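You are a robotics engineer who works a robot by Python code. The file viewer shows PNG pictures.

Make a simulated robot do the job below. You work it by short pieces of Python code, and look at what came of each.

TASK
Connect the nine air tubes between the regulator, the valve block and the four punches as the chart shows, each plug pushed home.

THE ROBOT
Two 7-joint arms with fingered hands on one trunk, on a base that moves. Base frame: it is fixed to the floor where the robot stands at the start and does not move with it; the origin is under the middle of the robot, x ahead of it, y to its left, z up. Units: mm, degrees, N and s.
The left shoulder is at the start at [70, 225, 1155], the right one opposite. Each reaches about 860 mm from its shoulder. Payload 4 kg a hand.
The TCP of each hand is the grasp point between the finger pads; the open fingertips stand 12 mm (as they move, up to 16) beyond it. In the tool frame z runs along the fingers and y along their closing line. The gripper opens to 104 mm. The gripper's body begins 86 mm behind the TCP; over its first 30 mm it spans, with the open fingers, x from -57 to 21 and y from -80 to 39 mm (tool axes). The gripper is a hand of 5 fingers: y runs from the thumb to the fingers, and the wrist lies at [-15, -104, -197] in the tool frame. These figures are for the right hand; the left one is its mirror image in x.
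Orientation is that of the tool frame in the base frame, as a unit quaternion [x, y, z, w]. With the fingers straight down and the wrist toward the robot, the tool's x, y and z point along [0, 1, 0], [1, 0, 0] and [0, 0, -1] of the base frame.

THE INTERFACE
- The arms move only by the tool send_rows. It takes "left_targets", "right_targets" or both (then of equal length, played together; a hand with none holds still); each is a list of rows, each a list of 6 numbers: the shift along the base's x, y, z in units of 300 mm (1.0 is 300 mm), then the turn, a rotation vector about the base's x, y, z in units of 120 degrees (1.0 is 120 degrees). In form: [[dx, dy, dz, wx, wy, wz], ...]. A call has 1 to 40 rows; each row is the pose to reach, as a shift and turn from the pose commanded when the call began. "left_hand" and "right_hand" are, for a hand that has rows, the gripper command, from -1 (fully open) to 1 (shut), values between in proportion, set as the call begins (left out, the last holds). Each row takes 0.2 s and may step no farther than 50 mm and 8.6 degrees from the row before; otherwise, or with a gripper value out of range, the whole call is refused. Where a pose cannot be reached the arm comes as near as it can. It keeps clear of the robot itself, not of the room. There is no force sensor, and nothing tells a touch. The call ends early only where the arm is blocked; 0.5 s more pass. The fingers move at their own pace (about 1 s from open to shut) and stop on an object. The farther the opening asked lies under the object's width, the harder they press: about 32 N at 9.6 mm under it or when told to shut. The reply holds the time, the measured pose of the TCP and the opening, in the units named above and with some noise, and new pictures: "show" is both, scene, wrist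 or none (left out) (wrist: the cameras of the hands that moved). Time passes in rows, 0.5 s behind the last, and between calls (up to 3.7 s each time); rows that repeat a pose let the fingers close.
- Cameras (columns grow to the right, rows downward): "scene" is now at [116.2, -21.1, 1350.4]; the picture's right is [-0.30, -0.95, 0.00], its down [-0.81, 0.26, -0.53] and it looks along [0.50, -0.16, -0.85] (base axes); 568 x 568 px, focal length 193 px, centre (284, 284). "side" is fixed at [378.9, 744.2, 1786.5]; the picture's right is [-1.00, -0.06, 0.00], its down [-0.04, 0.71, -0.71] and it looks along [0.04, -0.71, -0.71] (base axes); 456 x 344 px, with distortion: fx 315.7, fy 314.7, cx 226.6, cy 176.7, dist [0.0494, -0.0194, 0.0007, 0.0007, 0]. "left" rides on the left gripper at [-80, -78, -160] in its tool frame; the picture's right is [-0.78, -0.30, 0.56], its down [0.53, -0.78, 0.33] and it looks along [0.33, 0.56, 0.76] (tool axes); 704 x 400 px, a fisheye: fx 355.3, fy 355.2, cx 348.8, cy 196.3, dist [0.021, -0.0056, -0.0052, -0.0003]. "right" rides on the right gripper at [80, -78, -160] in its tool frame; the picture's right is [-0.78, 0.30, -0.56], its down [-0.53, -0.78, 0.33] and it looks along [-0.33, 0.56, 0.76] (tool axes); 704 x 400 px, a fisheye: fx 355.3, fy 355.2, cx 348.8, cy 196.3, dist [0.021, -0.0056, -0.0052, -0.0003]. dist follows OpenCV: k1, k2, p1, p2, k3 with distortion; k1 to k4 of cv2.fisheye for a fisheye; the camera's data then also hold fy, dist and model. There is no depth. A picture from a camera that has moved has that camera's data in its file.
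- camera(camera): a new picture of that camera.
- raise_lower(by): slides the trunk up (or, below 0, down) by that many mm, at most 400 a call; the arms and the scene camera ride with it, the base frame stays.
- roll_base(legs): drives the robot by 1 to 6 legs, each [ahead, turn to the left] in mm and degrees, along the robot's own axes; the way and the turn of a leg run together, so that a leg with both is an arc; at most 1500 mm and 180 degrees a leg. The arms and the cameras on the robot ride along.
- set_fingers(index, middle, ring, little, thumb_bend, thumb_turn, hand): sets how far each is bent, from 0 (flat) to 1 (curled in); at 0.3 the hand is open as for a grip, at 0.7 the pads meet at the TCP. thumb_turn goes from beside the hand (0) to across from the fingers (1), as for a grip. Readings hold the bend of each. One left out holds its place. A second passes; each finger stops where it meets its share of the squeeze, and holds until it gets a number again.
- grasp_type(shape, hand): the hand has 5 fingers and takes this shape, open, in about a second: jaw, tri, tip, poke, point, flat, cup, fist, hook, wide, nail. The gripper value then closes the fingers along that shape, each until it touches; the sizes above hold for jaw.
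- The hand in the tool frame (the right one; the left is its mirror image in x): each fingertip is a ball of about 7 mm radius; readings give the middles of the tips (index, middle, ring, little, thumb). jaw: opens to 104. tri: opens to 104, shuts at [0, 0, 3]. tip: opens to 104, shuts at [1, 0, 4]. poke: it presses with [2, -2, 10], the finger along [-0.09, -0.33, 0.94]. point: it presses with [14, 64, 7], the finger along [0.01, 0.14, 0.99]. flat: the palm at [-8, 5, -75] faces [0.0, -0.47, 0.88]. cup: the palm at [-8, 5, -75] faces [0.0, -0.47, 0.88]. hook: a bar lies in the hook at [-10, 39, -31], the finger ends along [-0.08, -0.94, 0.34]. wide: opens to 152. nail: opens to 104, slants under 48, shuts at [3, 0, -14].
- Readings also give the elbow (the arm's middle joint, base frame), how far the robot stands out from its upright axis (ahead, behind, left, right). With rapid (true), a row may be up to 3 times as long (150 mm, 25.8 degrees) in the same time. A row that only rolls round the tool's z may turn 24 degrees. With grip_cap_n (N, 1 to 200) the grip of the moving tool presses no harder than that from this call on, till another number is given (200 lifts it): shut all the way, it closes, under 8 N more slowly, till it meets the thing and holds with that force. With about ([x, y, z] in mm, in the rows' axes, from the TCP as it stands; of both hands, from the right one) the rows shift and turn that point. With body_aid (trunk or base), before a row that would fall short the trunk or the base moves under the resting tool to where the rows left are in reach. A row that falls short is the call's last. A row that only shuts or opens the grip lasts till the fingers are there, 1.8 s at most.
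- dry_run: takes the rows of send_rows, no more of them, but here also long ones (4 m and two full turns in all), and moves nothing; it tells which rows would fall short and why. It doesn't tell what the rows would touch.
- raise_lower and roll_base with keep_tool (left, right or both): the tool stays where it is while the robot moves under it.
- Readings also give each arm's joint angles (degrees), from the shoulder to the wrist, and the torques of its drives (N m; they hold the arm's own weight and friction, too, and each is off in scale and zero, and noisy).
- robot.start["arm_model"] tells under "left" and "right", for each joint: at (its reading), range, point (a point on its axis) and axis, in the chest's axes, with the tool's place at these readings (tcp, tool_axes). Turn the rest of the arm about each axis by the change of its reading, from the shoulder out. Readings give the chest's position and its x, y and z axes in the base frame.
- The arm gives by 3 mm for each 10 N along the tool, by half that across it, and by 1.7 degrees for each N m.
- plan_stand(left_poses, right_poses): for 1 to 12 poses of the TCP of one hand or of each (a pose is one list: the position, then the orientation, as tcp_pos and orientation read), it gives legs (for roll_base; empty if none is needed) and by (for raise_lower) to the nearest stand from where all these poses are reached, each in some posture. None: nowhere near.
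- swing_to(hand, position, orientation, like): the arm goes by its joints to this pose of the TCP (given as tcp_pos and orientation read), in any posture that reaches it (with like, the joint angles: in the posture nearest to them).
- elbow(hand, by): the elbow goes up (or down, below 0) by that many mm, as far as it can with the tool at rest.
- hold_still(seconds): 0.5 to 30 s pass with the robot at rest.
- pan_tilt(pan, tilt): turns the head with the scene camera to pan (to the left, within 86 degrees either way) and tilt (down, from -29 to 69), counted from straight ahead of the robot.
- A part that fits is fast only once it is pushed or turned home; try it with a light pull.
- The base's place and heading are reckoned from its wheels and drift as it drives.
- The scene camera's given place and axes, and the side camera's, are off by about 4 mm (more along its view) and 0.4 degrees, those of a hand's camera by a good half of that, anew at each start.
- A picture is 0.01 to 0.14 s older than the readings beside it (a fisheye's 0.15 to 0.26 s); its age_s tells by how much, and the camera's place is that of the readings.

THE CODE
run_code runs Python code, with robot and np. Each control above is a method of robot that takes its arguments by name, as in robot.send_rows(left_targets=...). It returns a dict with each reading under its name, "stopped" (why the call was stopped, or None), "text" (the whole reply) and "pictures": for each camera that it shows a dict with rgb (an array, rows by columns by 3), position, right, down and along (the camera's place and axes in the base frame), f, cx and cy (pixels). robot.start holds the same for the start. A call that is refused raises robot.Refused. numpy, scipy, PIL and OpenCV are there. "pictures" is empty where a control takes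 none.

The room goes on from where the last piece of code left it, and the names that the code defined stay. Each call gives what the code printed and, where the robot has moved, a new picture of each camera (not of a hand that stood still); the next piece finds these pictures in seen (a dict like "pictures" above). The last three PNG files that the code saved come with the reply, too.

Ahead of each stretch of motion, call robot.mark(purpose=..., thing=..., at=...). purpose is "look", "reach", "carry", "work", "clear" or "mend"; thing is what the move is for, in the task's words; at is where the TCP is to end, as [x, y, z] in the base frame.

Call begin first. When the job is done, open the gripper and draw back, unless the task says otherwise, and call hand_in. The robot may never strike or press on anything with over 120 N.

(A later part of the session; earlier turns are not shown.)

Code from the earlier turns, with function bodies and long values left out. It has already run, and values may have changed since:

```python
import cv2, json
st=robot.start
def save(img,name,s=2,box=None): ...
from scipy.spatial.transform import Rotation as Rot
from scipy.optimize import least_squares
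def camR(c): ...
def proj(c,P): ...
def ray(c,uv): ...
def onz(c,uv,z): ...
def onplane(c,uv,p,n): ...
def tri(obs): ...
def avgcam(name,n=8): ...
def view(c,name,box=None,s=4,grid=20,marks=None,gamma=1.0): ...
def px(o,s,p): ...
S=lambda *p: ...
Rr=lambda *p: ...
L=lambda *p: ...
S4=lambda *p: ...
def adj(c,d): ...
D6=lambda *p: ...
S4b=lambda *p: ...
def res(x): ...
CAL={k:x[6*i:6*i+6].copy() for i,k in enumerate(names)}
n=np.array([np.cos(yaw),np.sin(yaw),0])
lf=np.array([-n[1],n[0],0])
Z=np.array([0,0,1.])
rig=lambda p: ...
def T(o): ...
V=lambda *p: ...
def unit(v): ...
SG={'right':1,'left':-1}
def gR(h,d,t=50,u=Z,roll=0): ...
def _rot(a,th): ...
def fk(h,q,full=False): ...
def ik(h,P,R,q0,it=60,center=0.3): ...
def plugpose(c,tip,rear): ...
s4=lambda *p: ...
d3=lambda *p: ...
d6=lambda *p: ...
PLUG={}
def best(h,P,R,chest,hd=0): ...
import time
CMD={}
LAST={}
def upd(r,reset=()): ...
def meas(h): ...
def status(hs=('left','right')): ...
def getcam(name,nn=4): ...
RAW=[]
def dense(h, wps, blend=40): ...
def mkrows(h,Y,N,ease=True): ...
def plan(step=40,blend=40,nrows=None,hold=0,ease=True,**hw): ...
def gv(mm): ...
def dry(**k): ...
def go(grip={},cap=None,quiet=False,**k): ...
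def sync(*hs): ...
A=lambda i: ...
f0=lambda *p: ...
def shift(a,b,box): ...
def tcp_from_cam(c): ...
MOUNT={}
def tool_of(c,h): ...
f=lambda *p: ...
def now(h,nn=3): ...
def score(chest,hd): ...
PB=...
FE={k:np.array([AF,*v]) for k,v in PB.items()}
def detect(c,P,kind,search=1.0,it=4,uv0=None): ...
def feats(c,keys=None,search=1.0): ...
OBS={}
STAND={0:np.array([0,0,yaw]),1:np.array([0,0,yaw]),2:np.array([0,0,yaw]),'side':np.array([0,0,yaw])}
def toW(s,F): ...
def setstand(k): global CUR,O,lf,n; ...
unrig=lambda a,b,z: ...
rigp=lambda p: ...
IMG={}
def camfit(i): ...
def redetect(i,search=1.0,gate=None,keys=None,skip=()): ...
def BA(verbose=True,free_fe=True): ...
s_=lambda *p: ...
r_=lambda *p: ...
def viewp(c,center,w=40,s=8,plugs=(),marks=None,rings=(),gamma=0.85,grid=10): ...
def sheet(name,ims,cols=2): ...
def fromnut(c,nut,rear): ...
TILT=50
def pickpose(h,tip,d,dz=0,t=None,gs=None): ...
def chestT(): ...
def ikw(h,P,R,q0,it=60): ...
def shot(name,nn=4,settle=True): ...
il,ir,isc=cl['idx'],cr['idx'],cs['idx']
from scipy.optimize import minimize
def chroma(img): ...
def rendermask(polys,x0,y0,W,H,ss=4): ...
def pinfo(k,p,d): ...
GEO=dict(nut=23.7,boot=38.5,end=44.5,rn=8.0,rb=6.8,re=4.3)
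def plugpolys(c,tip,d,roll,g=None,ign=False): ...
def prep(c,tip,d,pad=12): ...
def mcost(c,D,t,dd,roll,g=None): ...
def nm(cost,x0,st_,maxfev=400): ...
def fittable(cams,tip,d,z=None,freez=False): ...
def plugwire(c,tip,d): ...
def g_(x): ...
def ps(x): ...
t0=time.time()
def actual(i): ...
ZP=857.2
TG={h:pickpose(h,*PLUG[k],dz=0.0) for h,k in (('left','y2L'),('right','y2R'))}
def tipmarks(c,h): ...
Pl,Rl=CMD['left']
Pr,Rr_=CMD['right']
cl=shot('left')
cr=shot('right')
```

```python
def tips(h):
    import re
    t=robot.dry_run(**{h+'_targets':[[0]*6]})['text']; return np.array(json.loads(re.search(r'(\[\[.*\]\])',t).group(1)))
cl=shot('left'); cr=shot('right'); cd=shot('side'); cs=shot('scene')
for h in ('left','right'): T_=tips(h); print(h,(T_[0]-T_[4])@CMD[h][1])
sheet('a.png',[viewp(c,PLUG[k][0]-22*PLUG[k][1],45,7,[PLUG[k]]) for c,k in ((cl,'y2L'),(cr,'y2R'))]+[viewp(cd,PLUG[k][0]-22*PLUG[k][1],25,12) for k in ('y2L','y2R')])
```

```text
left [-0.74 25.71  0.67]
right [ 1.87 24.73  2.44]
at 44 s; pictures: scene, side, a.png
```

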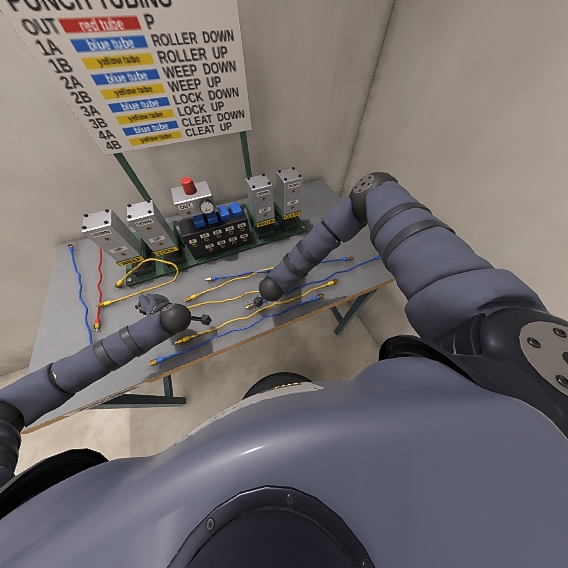

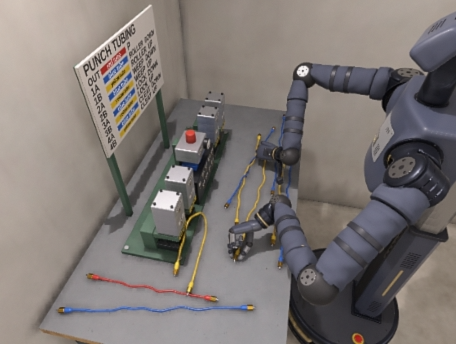

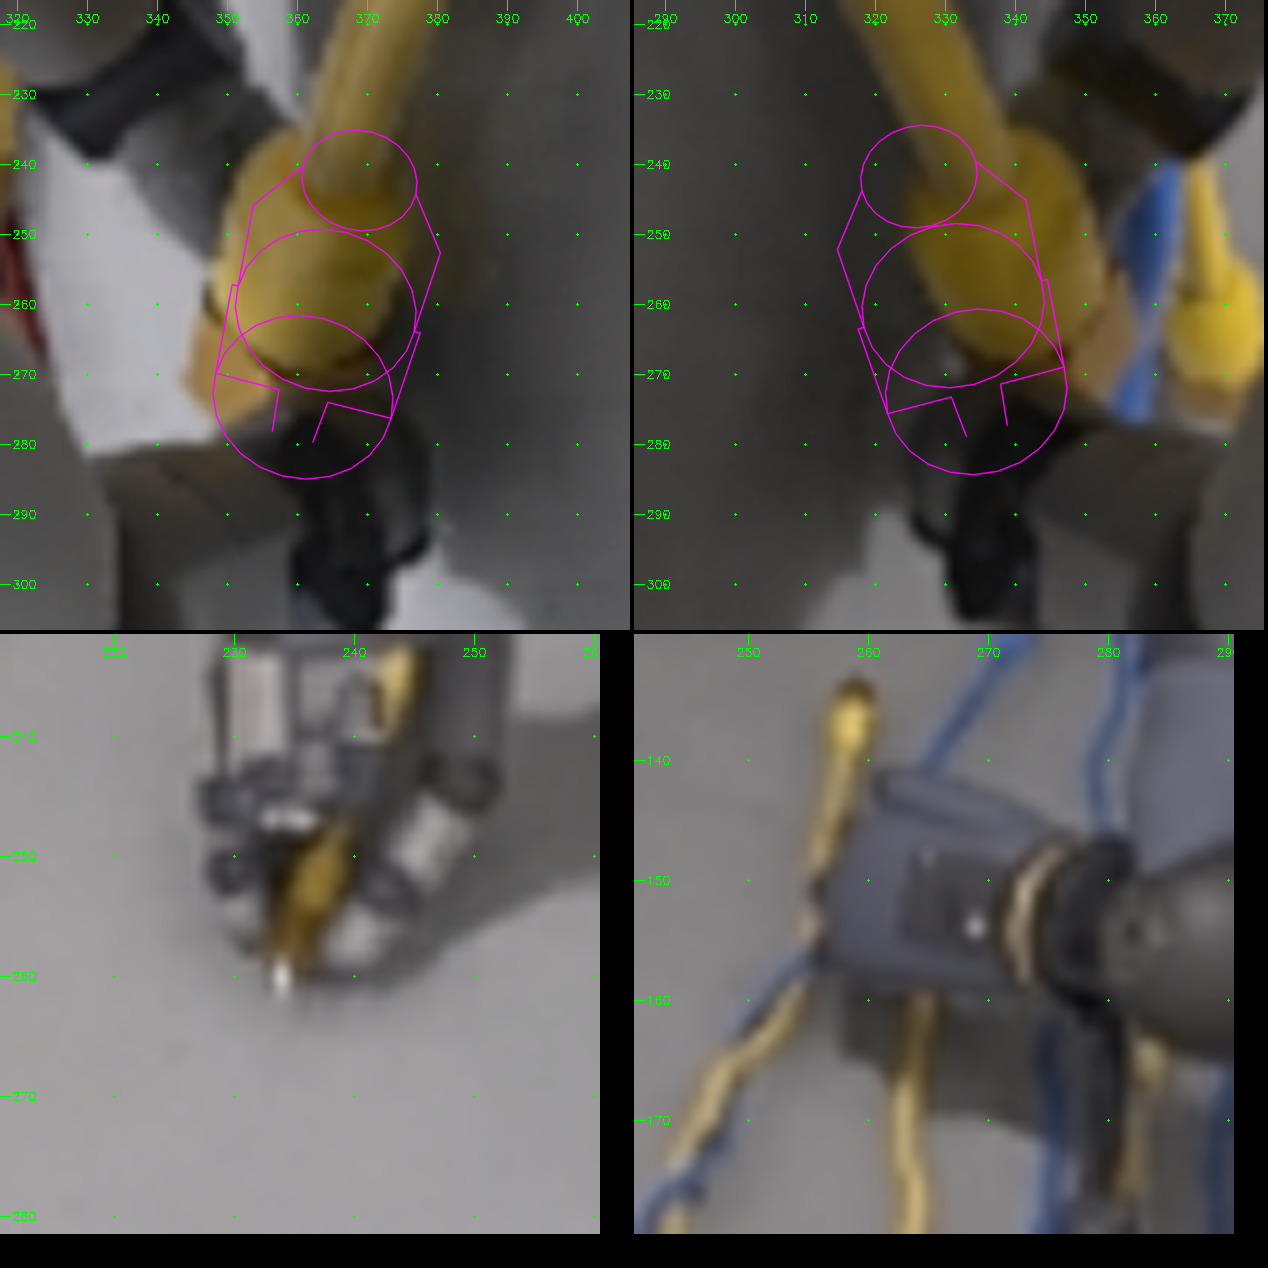

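```python
port=lambda k:unrig(*FE[k])
def portpose(h,k,off): return pickpose(h,port(k)-off*n,n)
def yawR(h,deg): return gR(h,np.cos(np.radians(deg))*n+np.sin(np.radians(deg))*lf,TILT)
def carrypath(h,k,off=25,zmid=None,lift=35,inw=8):
    P,R=CMD[h]; Pe,Re=portpose(h,k,off); dnow=R@np.array([-SG[h]*np.cos(np.radians(TILT)),0,np.sin(np.radians(TILT))])
    y0=np.degrees(np.arctan2(dnow@lf,dnow@n)); zm=zmid or max(Pe[2]+10,935)
    P1=P+lift*Z-inw*dnow; P3=Pe-35*n; P3[2]=(Pe[2]*2+zm)/3; P2=(P1+P3)/2; P2[2]=max(zm,(P1[2]+P3[2])/2)
    return [(P1,R),(P2,yawR(h,y0*0.5)),(P3,Re),(Pe,Re)]
for h,c in (('left',cl),('right',cr)): print(rig(actual(c['idx'])[0]-CMD[h][0]))
CMD['left']=(CMD['left'][0]+rig([0,0,0])+3.5*Z-3*lf-1*n,CMD['left'][1])
pl,pr=carrypath('left','4B'),carrypath('right','CU')
dry(left=pl,right=pr,step=26);
robot.mark(purpose='carry',thing='yellow tube to 4B and CLEAT UP',at=pr[-1][0].tolist())
go(left=pl,right=pr,step=26)
cl=shot('left'); cr=shot('right'); cs=shot('scene')
print(LAST['left_fingertips'],LAST['right_fingertips'])
sheet('a.png',[viewp(cl,port('4B')-30*n,50,6,rings=[port('4B')]),viewp(cr,port('CU')-30*n,50,6,rings=[port('CU')]),viewp(cr,port('4B')-30*n,50,6,rings=[port('4B')]),viewp(cl,port('CU')-30*n,50,6,rings=[port('CU')])])
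```

```text
[-0.75 -3.29  4.28]
[ 1.83 -1.01  3.43]
every row is in reach
left fingertips at the last pose, as now bent (base frame): [[444.0, -216.0, 899.0], [406.0, -195.0, 945.0], [413.0, -193.0, 962.0], [416.0, -193.0, 974.0], [448.0, -191.0, 900.0]]
right fingertips at the last pose, as now bent (base frame): [[417.0, -390.0, 986.0], [374.0, -400.0, 1032.0], [378.0, -405.0, 1049.0], [381.0, -406.0, 1061.0], [413.0, -414.0, 989.0]]
left tcp [ 445.6 -201.9  901. ] gap 9.2 q [ 65.  20. -93.  85.  15. -32.   0.] el [ 266.  220. 1118.] err(rig) [ 1.   2.1 -1. ] rot [-0.5  0.6 -0.3]
right tcp [ 411.8 -403.1  986.8] gap 9.7 q [ 102.   53. -131.   88.    5.   17.   21.] el [  -4. -533. 1283.] err(rig) [-1.2 -0.3 -0.9] rot [ 0.2  0.1 -0.4]
t 50.0 base [-155.3, 2.7, -14.4] chest [-155.7, 1.8, 1252.6]
[[-0.7, 10.3, 3.7], [8.4, -1.6, -57.2], [24.7, -5.3, -63.9], [37.3, -6.3, -69.7], [-0.3, -10.8, 2.9]] [[1.3, 12.2, 4.4], [-7.9, -3.3, -57.3], [-24.6, -4.1, -64.8], [-37.0, -5.7, -69.8], [-5.0, -12.9, 1.9]]
at 52 s; pictures: scene, right, left, side, a.png
```

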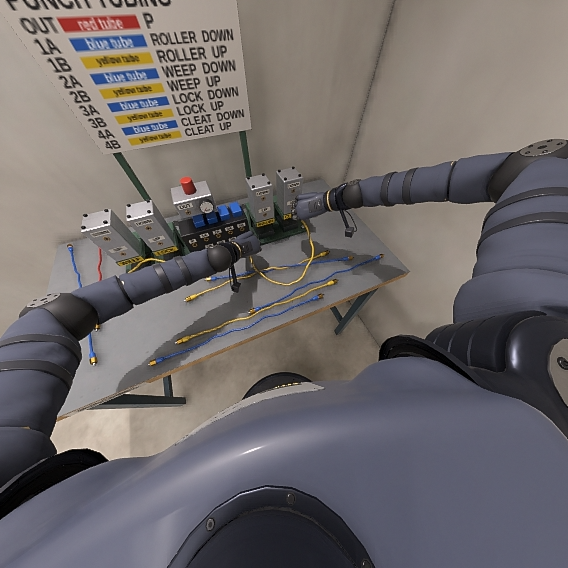

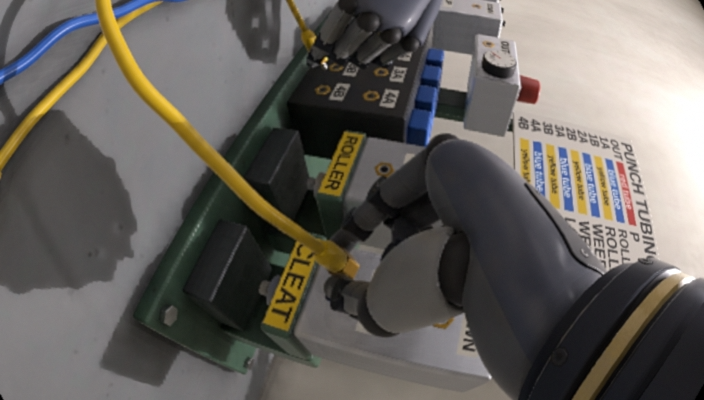

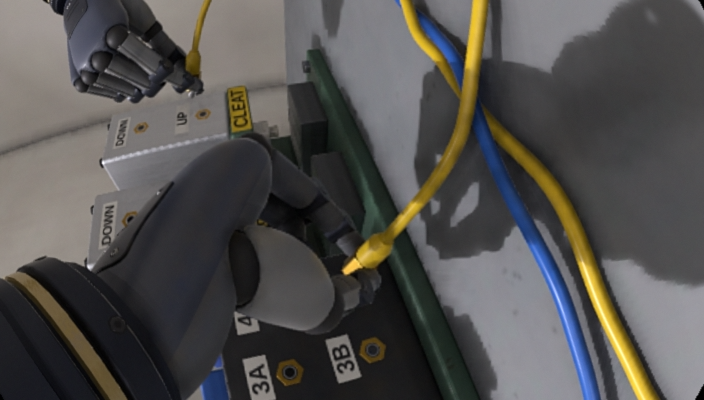

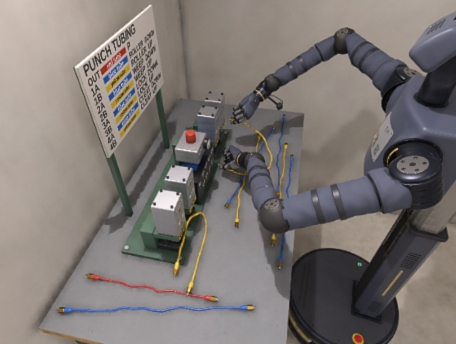

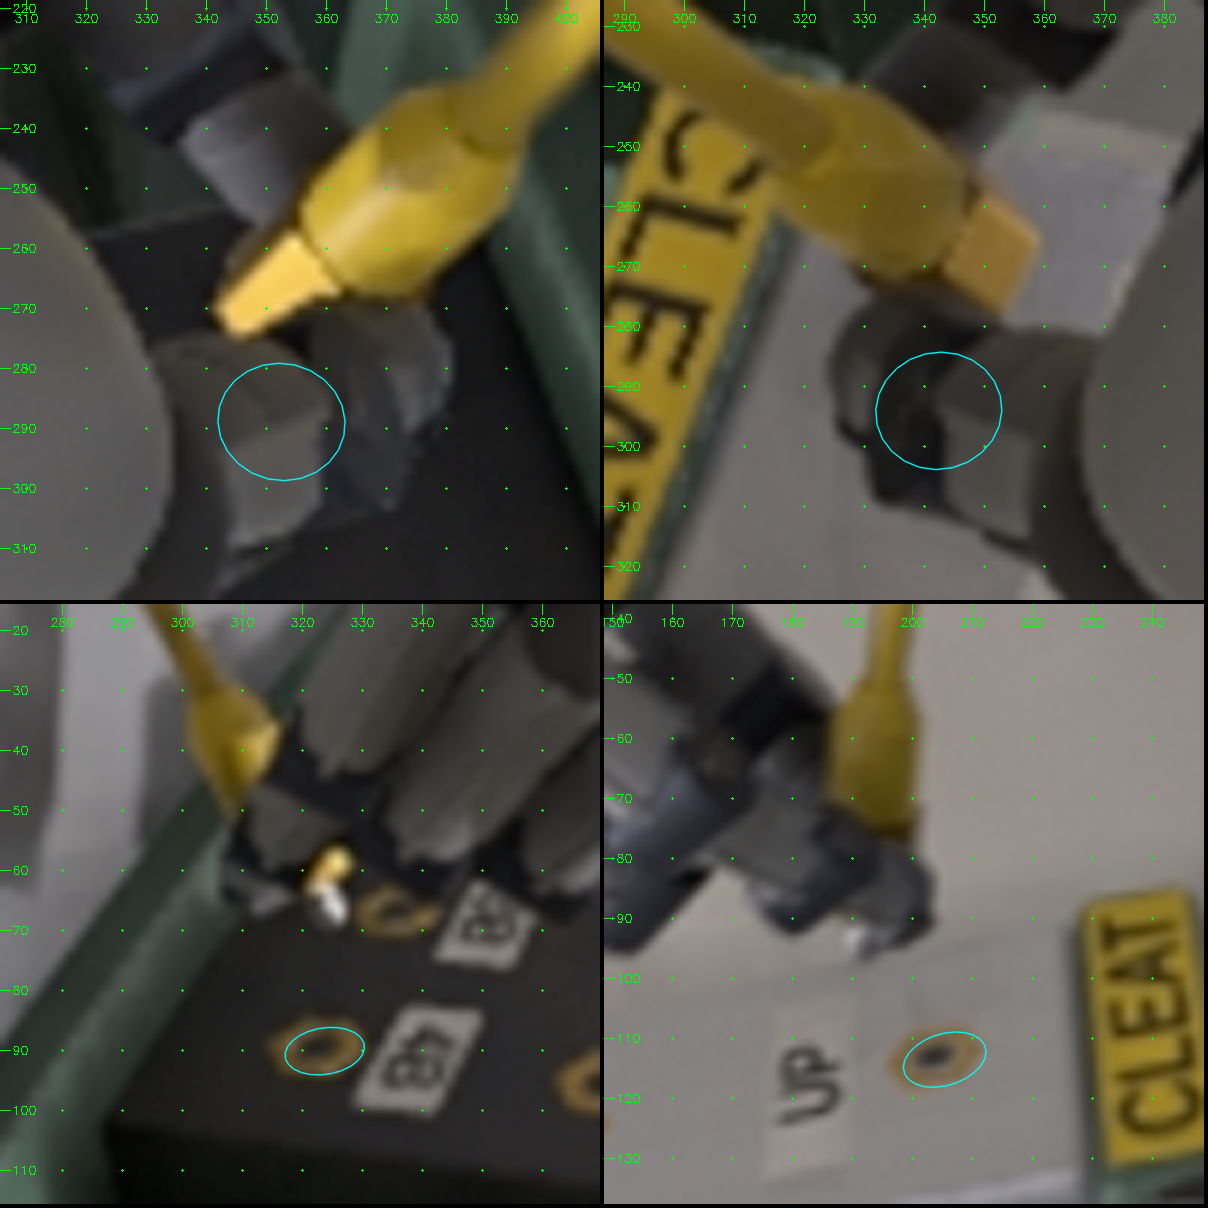

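```python
il,ir=cl['idx'],cr['idx']
print(redetect(il,1.2,5,keys=['3A','3B','CU','CD','RD']).keys(),redetect(ir,1.2,5,keys=['4A','4B','RU','OUT']).keys())
def register(i,verbose=True):
    c=RAW[i]; ks=list(OBS[i]); Pw=toW(STAND[c['st']],[FE[k] for k in ks]); uv=np.array([OBS[i][k] for k in ks]); c0=adj(c,CAL[c['name']])
    o=least_squares(lambda x:np.r_[((proj(adj(c0,x),Pw)-uv)/0.35).ravel(),x/np.array([1,1,1,.2,.2,.2])],np.zeros(6),loss='soft_l1'); IMG[i]=o.x
    if verbose: print(i,c['name'],o.x.round(2),{k:e.round(1).tolist() for k,e in zip(ks,proj(camfit(i),Pw)-uv)})
    return camfit(i)
cl=register(il); cr=register(ir)
sheet('a.png',[viewp(cl,(368,255),32,10,gamma=.7),viewp(cr,(335,260),32,10,gamma=.7),viewp(cr,(318,55),32,10,gamma=.6),viewp(cl,(195,78),32,10,gamma=.7)])
```

```text
dict_keys(['3B', 'CU', 'CD']) dict_keys(['4A', '4B', 'RU', 'OUT'])
32 left [ 0.99  0.33 -0.52  0.03 -0.13 -0.04] {'3B': [0.0, 0.1], 'CU': [0.1, -0.0], 'CD': [-0.0, -0.0]}
33 right [-0.12  0.37  0.64 -0.02  0.   -0.06] {'4A': [0.5, -0.0], '4B': [0.9, -0.2], 'RU': [-1.0, 0.4], 'OUT': [-0.5, -0.1]}
at 52 s; pictures: a.png
```

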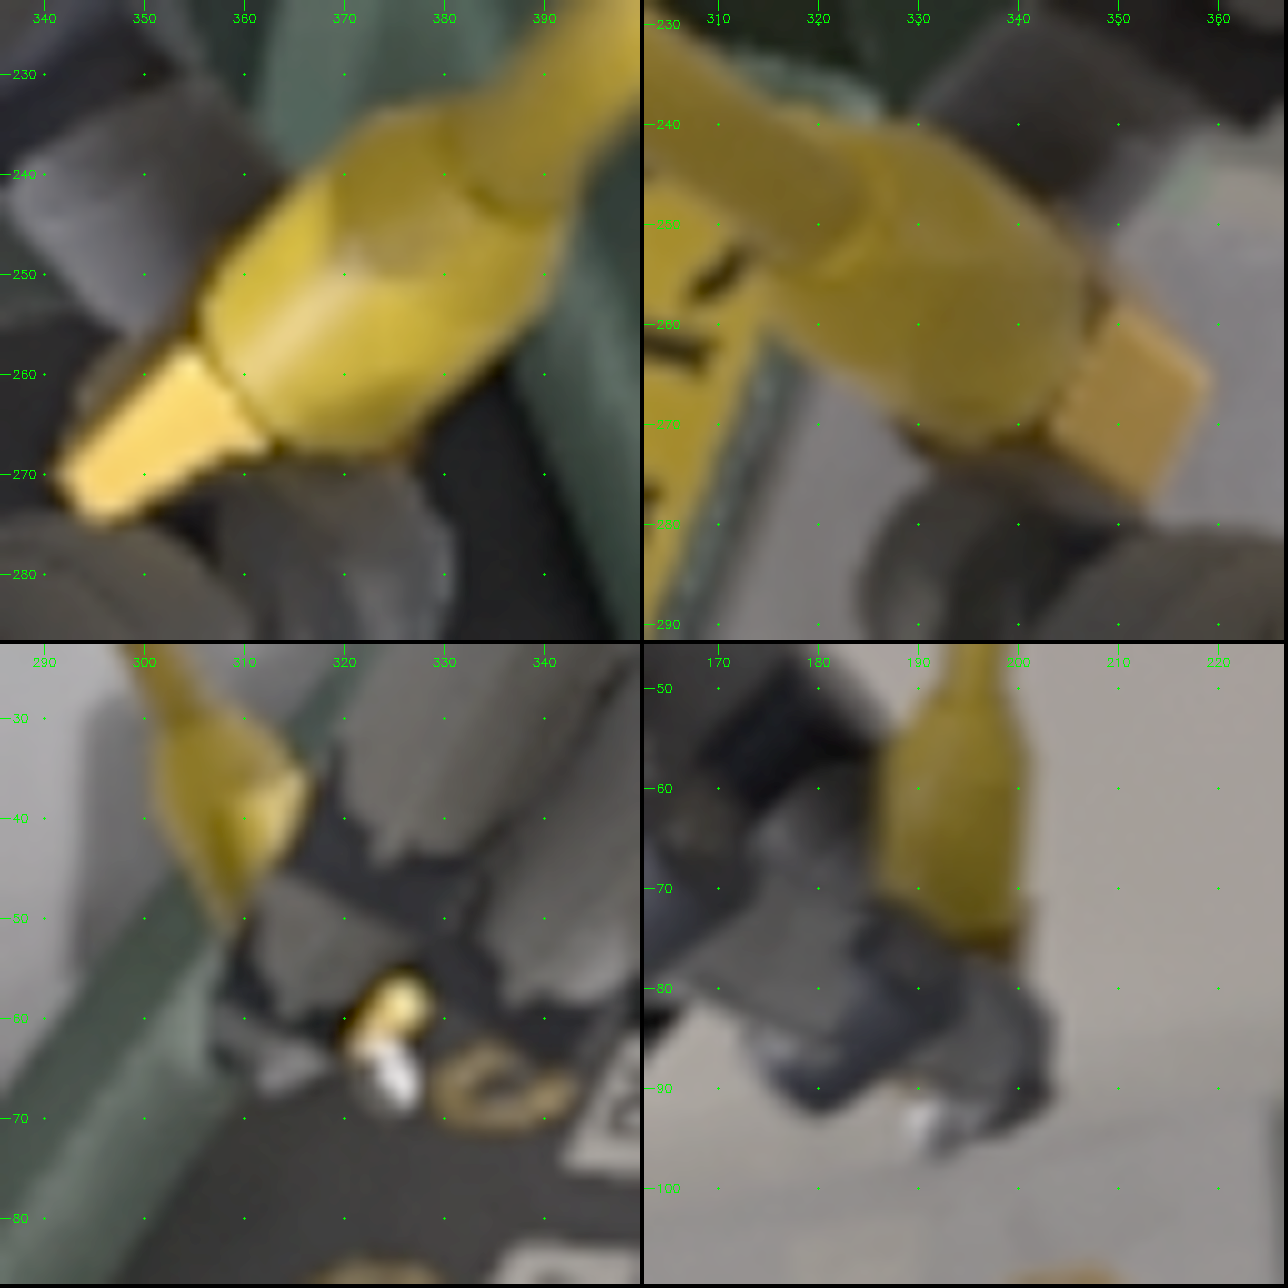

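```python
def fitaxis(obs,tip0,d0):
    # obs: (camera, s, uv, sigma)
    e1=unit(np.cross(d0,Z)); e2=np.cross(e1,d0)
    def ps(x): d=unit(d0+x[3]*e1/30+x[4]*e2/30); return tip0-18*d0+x[:3]+18*d,d
    def r(x):
        t,d=ps(x); return np.concatenate([(proj(c,t-s*d)[0]-np.array(uv))/sg for c,s,uv,sg in obs]+[x[:3]/50,x[3:]/50])
    o=least_squares(r,np.zeros(5)); print('res',o.fun[:-5].round(1)); return ps(o.x)
HP={}
HP['left']=fitaxis([(cl,45,(385.5,239),1),(cl,24.7,(368,255.5),.7),(cr,45,(304,30),1),(cr,0,(325.3,68.3),.7)],port('4B')-25*n,n)
HP['right']=fitaxis([(cr,45,(318.5,248),1),(cr,24.7,(335.5,260),.7),(cl,45,(195,51),1),(cl,0,(191.5,96),.7)],port('CU')-25*n,n)
for h,k,c in (('left','4B',cl),('right','CU',cr)):
    t,d=HP[h]; pinfo(h,t,d); print('tip-port',rig(t-port(k)).round(1))
    P,R=actual(c['idx']); print('tool frame s18',((t-18*d-P)@R).round(1),'d',(d@R).round(2))
    for j in (0,4):
        f_=P+R@np.array(LAST[h+'_fingertips'][j]); s=(t-f_)@d; print('  finger s',s.round(1),'rad',np.linalg.norm(f_-(t-s*d)).round(1),rig(f_-(t-s*d)).round(1))
sheet('a.png',[viewp(cl,(368,255),32,10,[HP['left']],tipmarks(cl,'left'),gamma=.7),viewp(cr,(335,260),32,10,[HP['right']],tipmarks(cr,'right'),gamma=.7),viewp(cr,(318,55),32,10,[HP['left']],gamma=.6),viewp(cl,(195,78),32,10,[HP['right']],gamma=.7)])
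```

```text
res [ 1.3 -1.3 -0.8  0.9  1.1 -0.3 -0.6  0.5]
res [ 0.2 -0.5 -0.4  0.4 -0.1 -1.  -0.2  0.9]
left [ 491.8 -131.3  904.2] yaw -4.5 pitch 21.0
tip-port [-26.2   1.2   4.3]
tool frame s18 [0.1 0.3 2.2] d [0.88 0.07 0.48]
  finger s 17.2 rad 10.1 [ -0.1 -10.   -1.8]
  finger s 18.8 rad 11.1 [ 1.  11.  -0.4]
right [ 492.  -330.6  992.2] yaw 11.3 pitch 14.9
tip-port [-26.1   5.5   6.6]
tool frame s18 [-2.  -0.6  1.9] d [-0.8   0.2   0.56]
  finger s 16.7 rad 13.4 [-1.3 12.5 -4.4]
  finger s 18.0 rad 12.7 [  1.8 -12.3   2.3]
at 52 s; pictures: a.png
```

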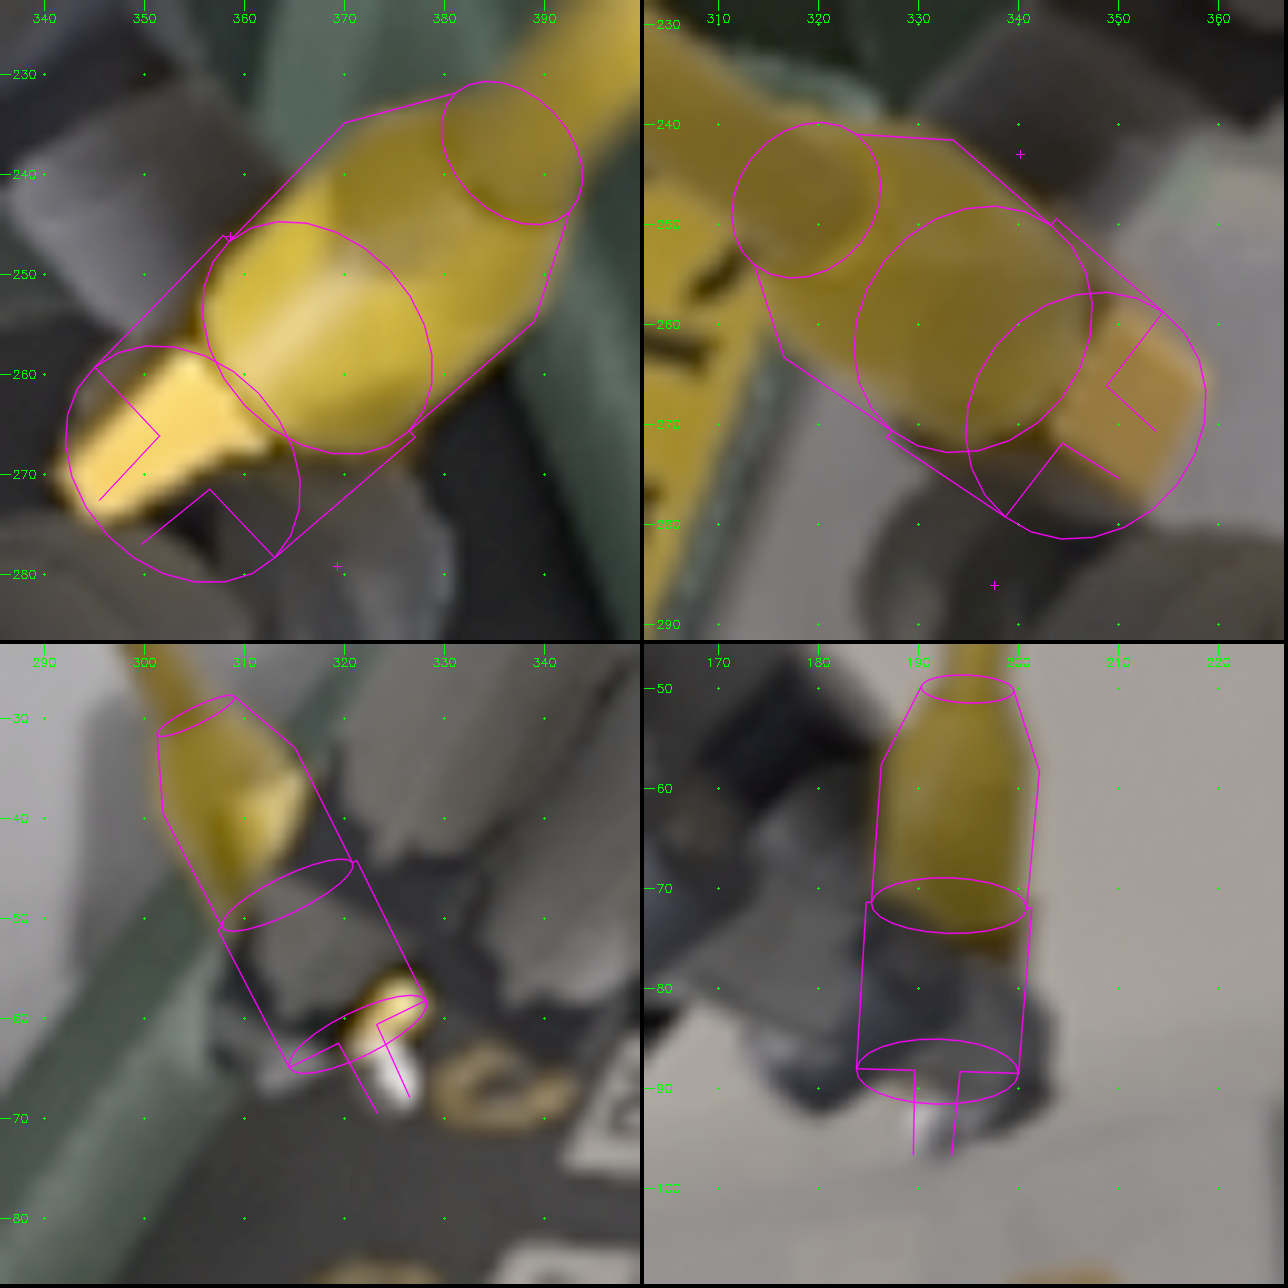

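```python
Pr,Rr_=actual(ir); Pl,Rl=actual(il)
def facegrid(c,b,zs,a): return proj(c,[unrig(a,b,z) for z in zs])
mk=np.vstack([proj(cl,Pr+np.array(LAST['right_fingertips'])@Rr_.T),facegrid(cl,-336+25,range(980,1080,10),rigp(HP['right'][0])[0]-8.5)])
mk2=np.vstack([proj(cr,Pl+np.array(LAST['left_fingertips'])@Rl.T),facegrid(cr,-132-25,range(890,990,10),rigp(HP['left'][0])[0]-8.5)])
view(cl,'a.png',(50,0,230,130),6,marks=mk,gamma=.6); view(cr,'b.png',(280,0,460,130),6,marks=mk2,gamma=.6)
```

```text
at 52 s; pictures: a.png, b.png
```

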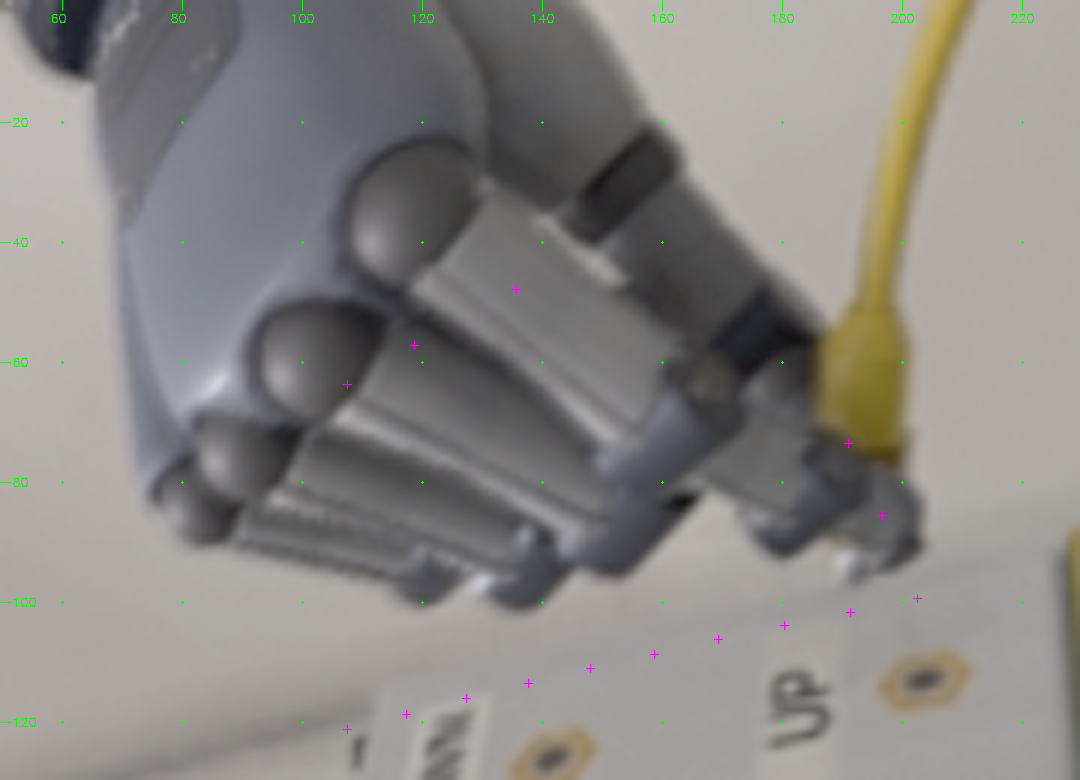

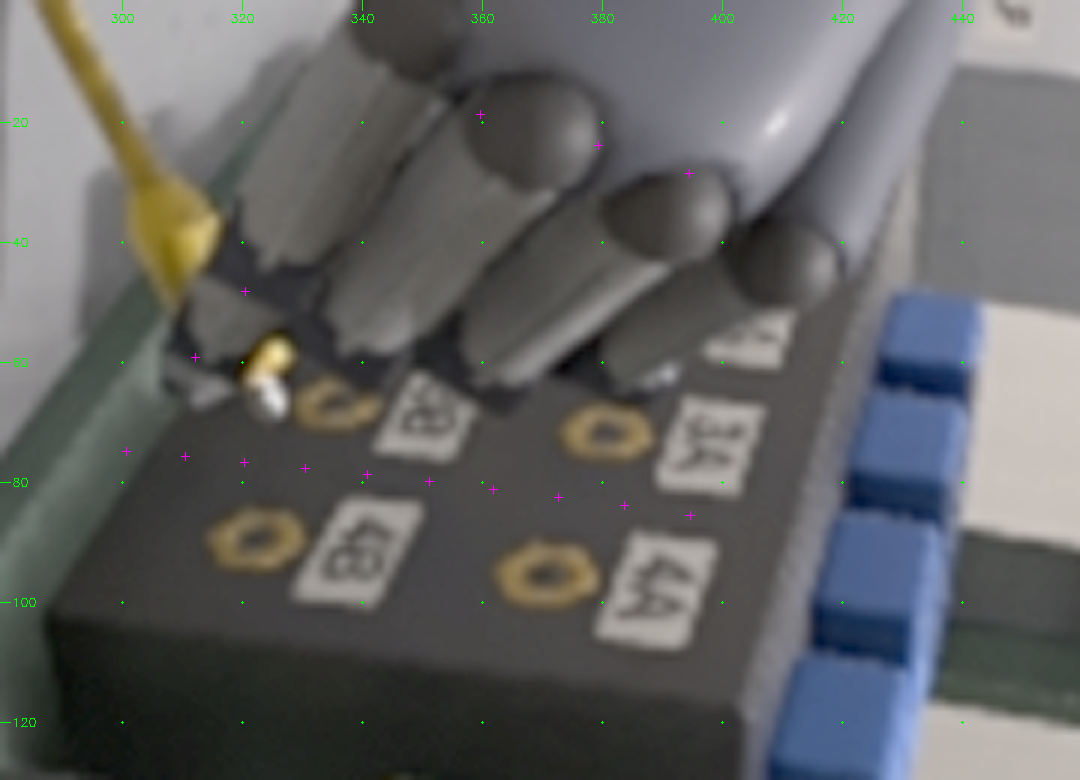

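```python
def xform(h,tip_to,pitch=0,yaw_=0,about=None):
    # turn about the plug's tip (pitch>0: nose down) and move the tip; returns the new command pose
    t,d=HP[h]; dR=_rot(Z,np.radians(yaw_))@_rot(lf,np.radians(pitch)); P,R=CMD[h]
    return (tip_to+dR@(P-t),dR@R),(tip_to,dR@d)
robot.mark(purpose='work',thing='yellow tube into 4B and CLEAT UP',at=portpose('right','CU',-8.5)[0].tolist())
a,ha=xform('left',port('4B')-4*n-0.7*Z,8,3); b,hb=xform('right',port('CU')-4*n-0.5*Z,8,-8)
go(left=[a],right=[b],step=12,nrows=5); HP['left'],HP['right']=ha,hb
def look(keys,regs,w=26,s=12):
    global cl,cr,il,ir
    cl=shot('left'); cr=shot('right'); il,ir=cl['idx'],cr['idx']
    redetect(il,1.2,5,keys=regs[0]); redetect(ir,1.2,5,keys=regs[1]); cl=register(il); cr=register(ir)
    show(keys,w,s)
def show(keys,w=26,s=12,name='a.png',wire=True):
    C={'left':cl,'right':cr}; ims=[]
    for own in (True,False):
        for h in keys:
            c=C[h] if own else C['left' if h=='right' else 'right']; t,d=HP[h]
            ims.append(viewp(c,t-(24 if own else 18)*d,w+(4 if own else 4),s-1,[HP[h]] if wire else [],rings=[port(keys[h])],gamma=.65))
    sheet(name,ims,len(keys) if len(keys)>1 else 2)
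look({'left':'4B','right':'CU'},(['3A','3B','CU','CD','RD'],['4A','4B','RU','OUT']))
print(LAST['left_fingertips'][::4],LAST['right_fingertips'][::4])
```

```text
left tcp [ 466.7 -209.7  899.4] gap 9.2 q [ 71.  16. -97.  76.  33. -30.  -4.] el [ 279.  195. 1147.] err(rig) [ 0.8 -0.1 -0.4] rot [-0.3  0.2  0.3]
right tcp [ 432.9 -409.7  984.7] gap 9.6 q [ 107.   45. -140.   83.    9.   15.   34.] el [  31. -510. 1309.] err(rig) [-0.5 -0.8  1.4] rot [-0.2 -0.  -0.6]
t 54.0 base [-155.3, 2.7, -14.4] chest [-155.4, 2.1, 1252.6]
35 left [-0.18  1.71 -0.94  0.02 -0.01 -0.47] {'3B': [-0.1, 0.2], 'CU': [0.1, -0.2], 'CD': [-0.1, 0.0], 'RD': [0.2, 0.0]}
36 right [-1.    0.43 -0.49 -0.24  0.03 -0.46] {'4A': [0.7, -1.5], '4B': [0.0, -0.1], 'RU': [-0.9, 1.2]}
[[-0.7, 10.3, 3.7], [0.5, -12.0, 2.8]] [[3.5, 11.9, 4.5], [-4.8, -13.2, 2.6]]
at 54 s; pictures: scene, right, left, side, a.png
```

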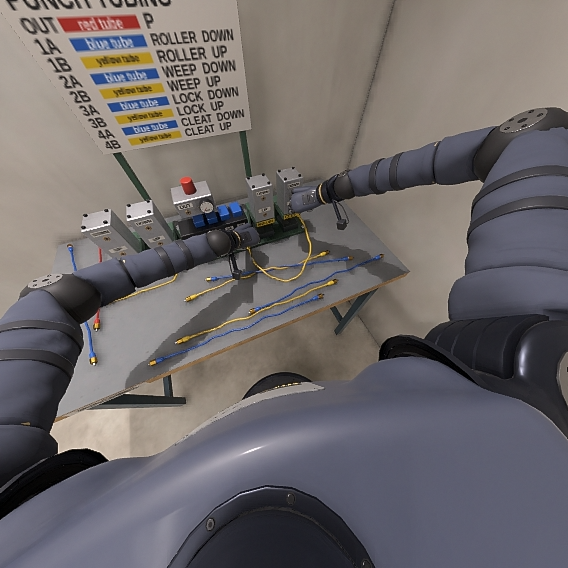

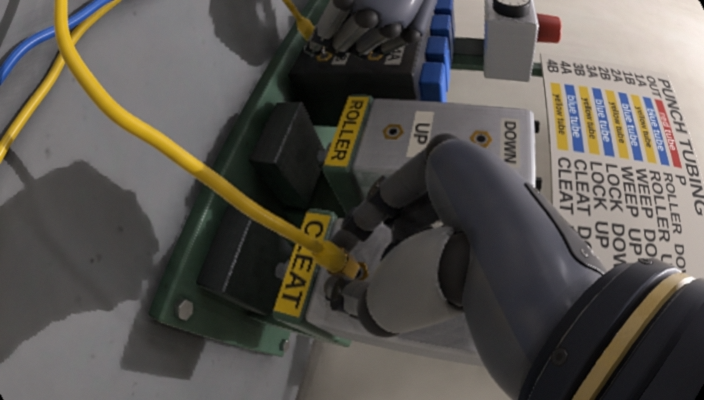

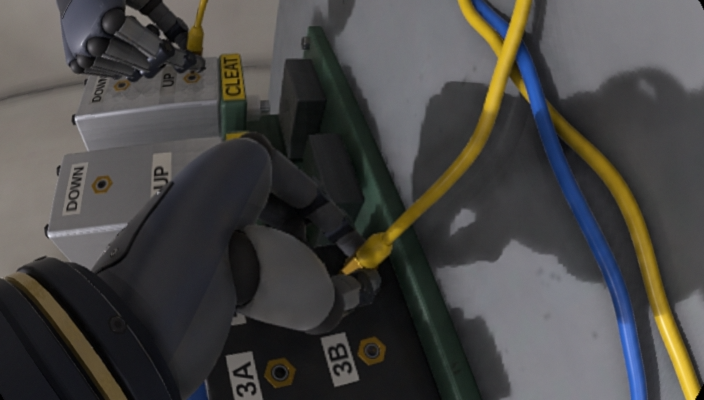

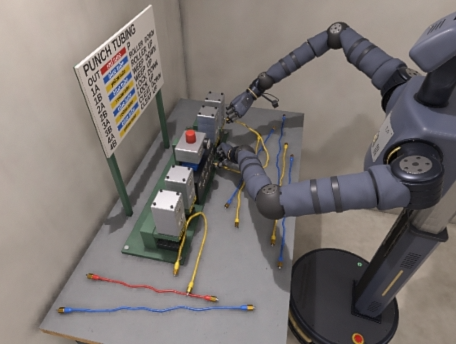

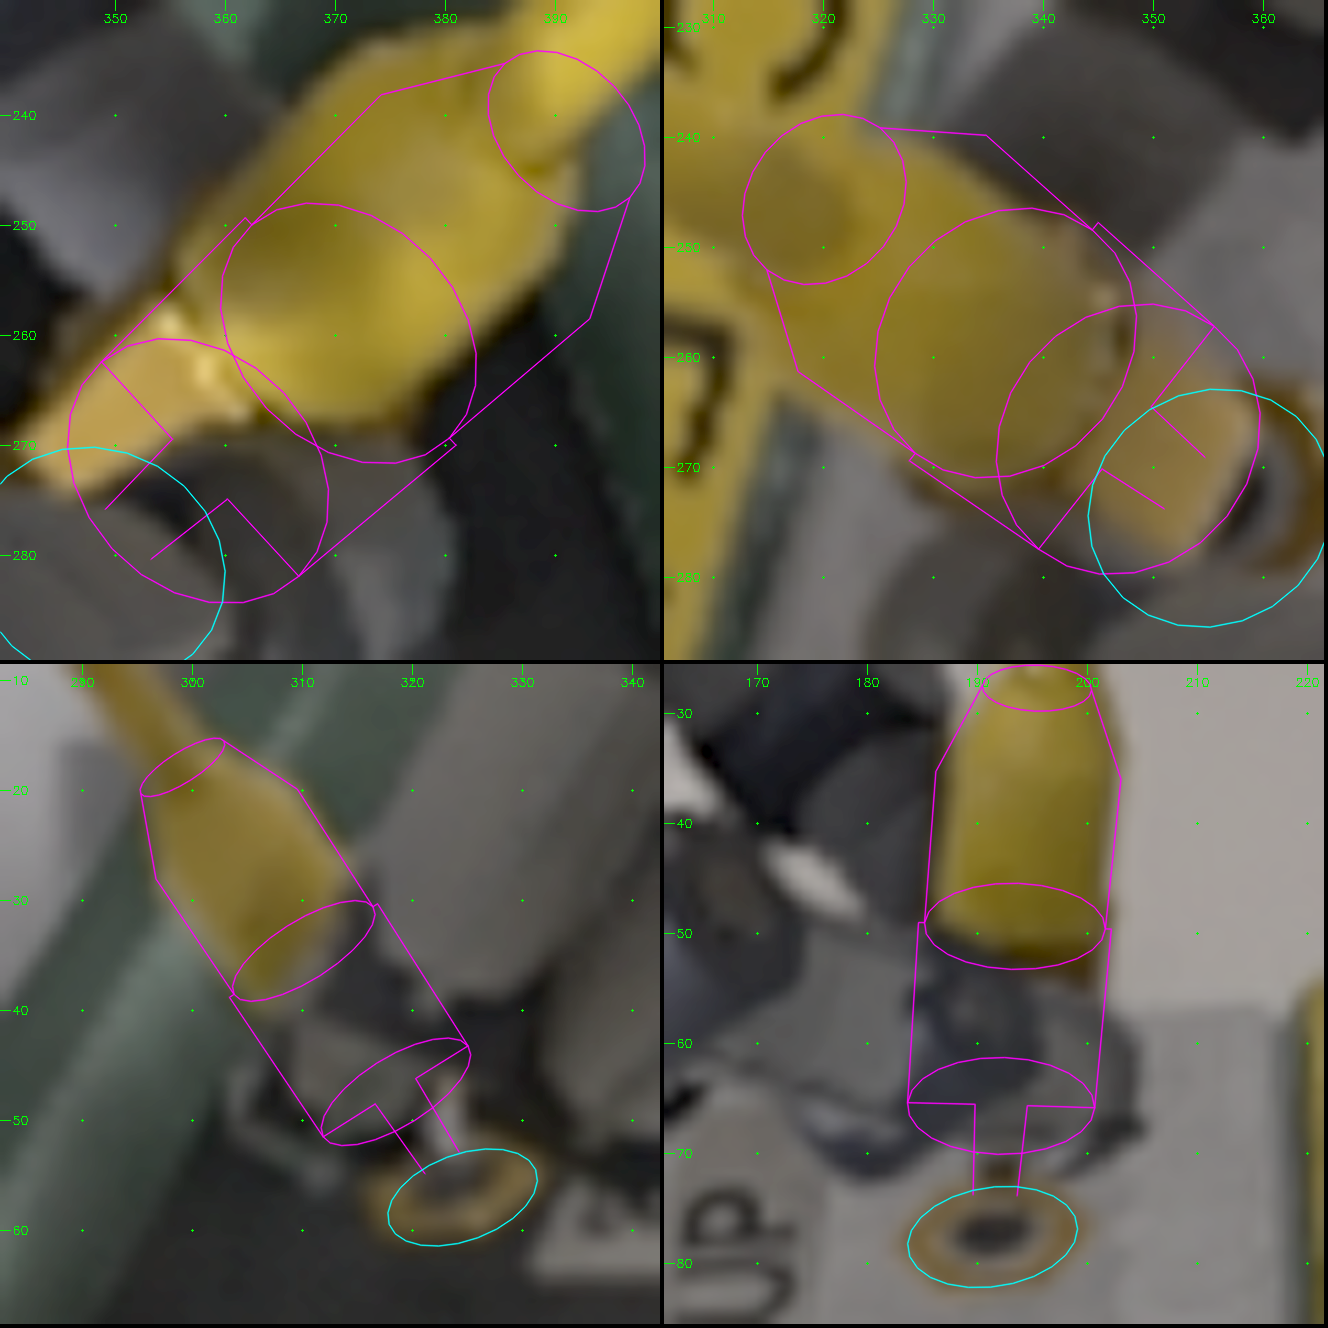

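```python
def detect(c,P,kind,search=1.0,it=4,uv0=None,_old=detect if 'detect0' not in globals() else detect0):
    uv=_old(c,P,kind,search,it,uv0)
    if uv is None or kind!='port': return uv
    p0=proj(c,P)[0]; Jm=np.c_[proj(c,P+lf)[0]-p0,proj(c,P+Z)[0]-p0]; sv=np.linalg.svd(Jm)[1]
    if sv[0]<0.8: return uv
    # ring template on the face plane, with edge-band contrast
    img=c['rgb'].astype(np.float32); V_=cv2.GaussianBlur((img[...,0]-img[...,2])/(img.sum(-1)/3+15),(0,0),0.6)
    th=np.linspace(0,2*np.pi,36,endpoint=False); U=np.c_[np.cos(th),np.sin(th)]
    def samp(q): return cv2.remap(V_,q[:,:1].astype(np.float32),q[:,1:].astype(np.float32),cv2.INTER_LINEAR)[:,0]
    def sc(x):
        a=np.mean([samp(x+r_*U@Jm.T) for r_ in (5.4,6.2,7.0)],0); b=np.mean([samp(x+r_*U@Jm.T) for r_ in (3.0,3.8,8.7,9.5)],0); return -np.mean(a-b)
    o=minimize(sc,uv,method='Nelder-Mead',options=dict(initial_simplex=uv+np.array([[0,0],[1,0],[0,1]]),xatol=.03,fatol=1e-4))
    return o.x if o.fun<-0.04 else None
detect0=detect.__defaults__[-1]
for i,ks in ((32,['3A','3B','CU','CD','RD']),(33,['4A','4B','RU','OUT','3A']),(35,['3A','3B','CU','CD','RD']),(36,['4B','RU','RD']),(21,['WU','WD']),(22,['CU','CD'])): redetect(i,1.3,6,keys=ks)
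for i,ks in ((24,['WU','WD','LD']),(25,['CU','CD','RU','RD'])): print(RAW[i]['name']); redetect(i,1.3,7,keys=ks)
ims=[]
for i in (32,33,35,36,24,25):
    for k,v in OBS[i].items(): ims.append(viewp(camfit(i),v,14,6,marks=[v],grid=0,gamma=.7))
sheet('b.png',ims,8)
for i in (2,12,0,1,16,19): OBS.pop(i,None)
BA()
for k in PB: print(k,FE[k].round(1),end='; ')
```

```text
left
right
13 left 16 med 0.26 [ 0.18 -0.2   0.12  0.01 -0.07 -0.04]
14 scene 32 med 0.16 [ 0.18  0.01 -0.23 -0.01 -0.04 -0.01]
15 right 26 med 0.3 [ 0.39  0.29  0.08  0.11 -0.06  0.05]
17 scene 33 med 0.16 [-0.18  0.03  0.27  0.03  0.04 -0.  ]
18 right 15 med 0.13 [ 0.07  0.09 -0.16  0.01  0.03 -0.02]
21 left 2 med 0.4 [-0.59  0.35 -0.04  0.04  0.07  0.07]
22 right 2 med 0.13 [-0.03 -0.52 -0.1  -0.08 -0.    0.04]
23 scene 34 med 0.14 [ 0.15  0.09 -0.1   0.   -0.04  0.01]
32 left 4 med 0.17 [ 0.98 -0.33  0.42 -0.04 -0.09  0.12]
33 right 5 med 0.26 [-0.18 -0.05  0.27  0.    0.    0.01]
35 left 4 med 0.15 [-0.37  0.28 -0.36  0.03  0.   -0.15]
36 right 3 med 0.27 [-0.75 -0.08  0.34 -0.02  0.08 -0.03]
24 left 2 med 0.18 [-0.4   0.   -0.2  -0.    0.07  0.  ]
25 right 3 med 0.12 [ 0.57  0.19 -0.44  0.02 -0.13 -0.04]
{'scene': [2.64, 2.17, -2.93, 0.28, -0.4, -0.01], 'side': [-0.0, 0.0, 0.0, -0.0, 0.0, 0.0], 'left': [-1.05, 0.57, -0.78, 0.1, -0.04, 0.0], 'right': [0.38, -0.44, -0.25, 0.11, -0.23, -0.01]}
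{0: [0.0, 0.0, -9.23], 1: [-892411.72, -6548944.67, 309476.13], 2: [-1.93, 0.79, -8.91], 'side': [0.0, 0.0, -9.23]}
P [517.4  43.7 941.3]; OUT [ 517.3   13.2 1068.1]; WD [ 517.3  245.4 1050.6]; WU [517.4 245.5 985.4]; LD [ 517.3  135.3 1050.5]; LU [517.4 135.3 985.4]; RD [ 517.3 -225.7 1050.6]; RU [ 517.4 -225.7  985.6]; CD [ 517.3 -336.  1050.6]; CU [ 517.4 -336.   985.4]; 1A [517.4  -1.  950.7]; 1B [517.4  -1.  898.6]; 2A [517.4 -45.2 950.7]; 2B [517.4 -45.2 898.6]; 3A [517.3 -89.2 950.7]; 3B [517.4 -89.3 898.6]; 4A [ 517.4 -133.3  950.6]; 4B [ 517.4 -133.4  898.5];
at 54 s; pictures: b.png
```

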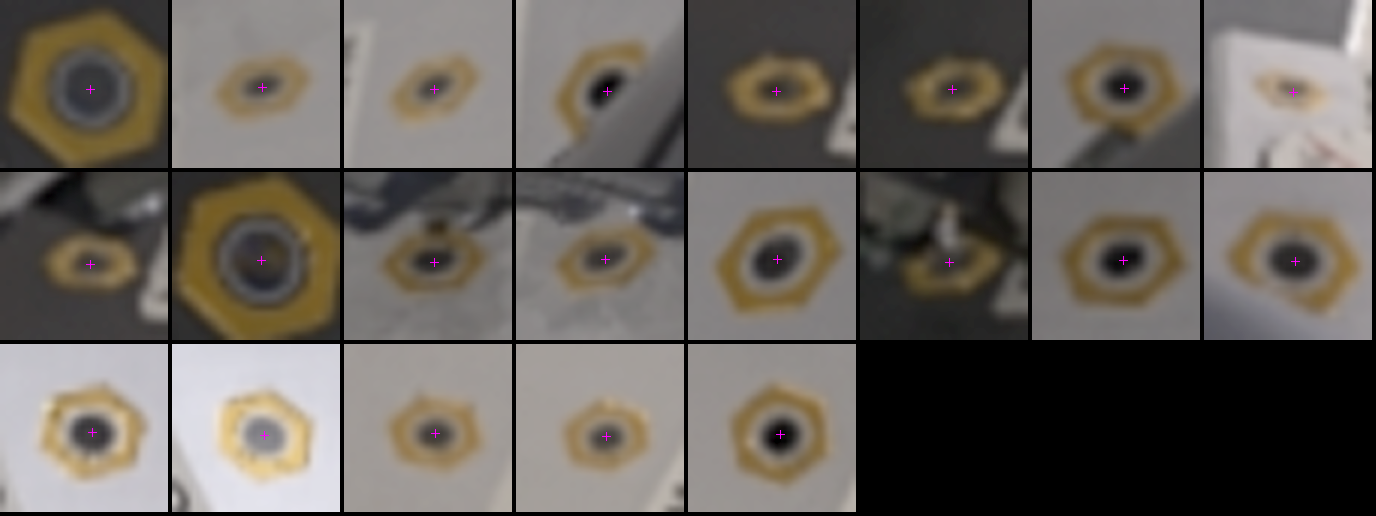

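```python
STAND.pop(1)
cl,cr=camfit(il),camfit(ir)
HP['left']=fitaxis([(cl,45,(386,238),1),(cl,24.7,(367.5,255.5),.7),(cr,45,(299,17.5),1),(cr,0,(323,53),.7),(cr,24.7,(309,34),1.5)],*HP['left'])
HP['right']=fitaxis([(cr,45,(318,248),1),(cr,24.7,(335,261),.7),(cl,45,(196,26),1),(cl,0,(192,74),.7),(cl,24.7,(193.5,48.5),1)],*HP['right'])
def report(keys):
    for h,k in keys.items():
        t,d=HP[h]; print(h,k,'tip-port',rig(t-port(k)).round(1),'yaw',round(np.degrees(np.arctan2(d@lf,d@n)),1),'pitch',round(np.degrees(np.arcsin(d[2])),1),'pinch-axis',rig(t-18*d-port(k)).round(1))
KEYS={'left':'4B','right':'CU'}; report(KEYS); show(KEYS)
```

```text
res [ 0.5 -0.8 -0.1  0.5  0.4 -0.4 -0.1  0.6  0.9 -0.1]
res [ 0.1  0.7  0.1 -0.6  0.1  0.9 -0.1 -0.9  0.4  0.1]
left 4B tip-port [-4.3 -2.   1.1] yaw -0.9 pitch 12.6 pinch-axis [-21.8  -1.7  -2.9]
right CU tip-port [-3.8 -1.  -0.4] yaw 4.5 pitch 7.3 pinch-axis [-21.6  -2.4  -2.7]
at 54 s; pictures: a.png
```

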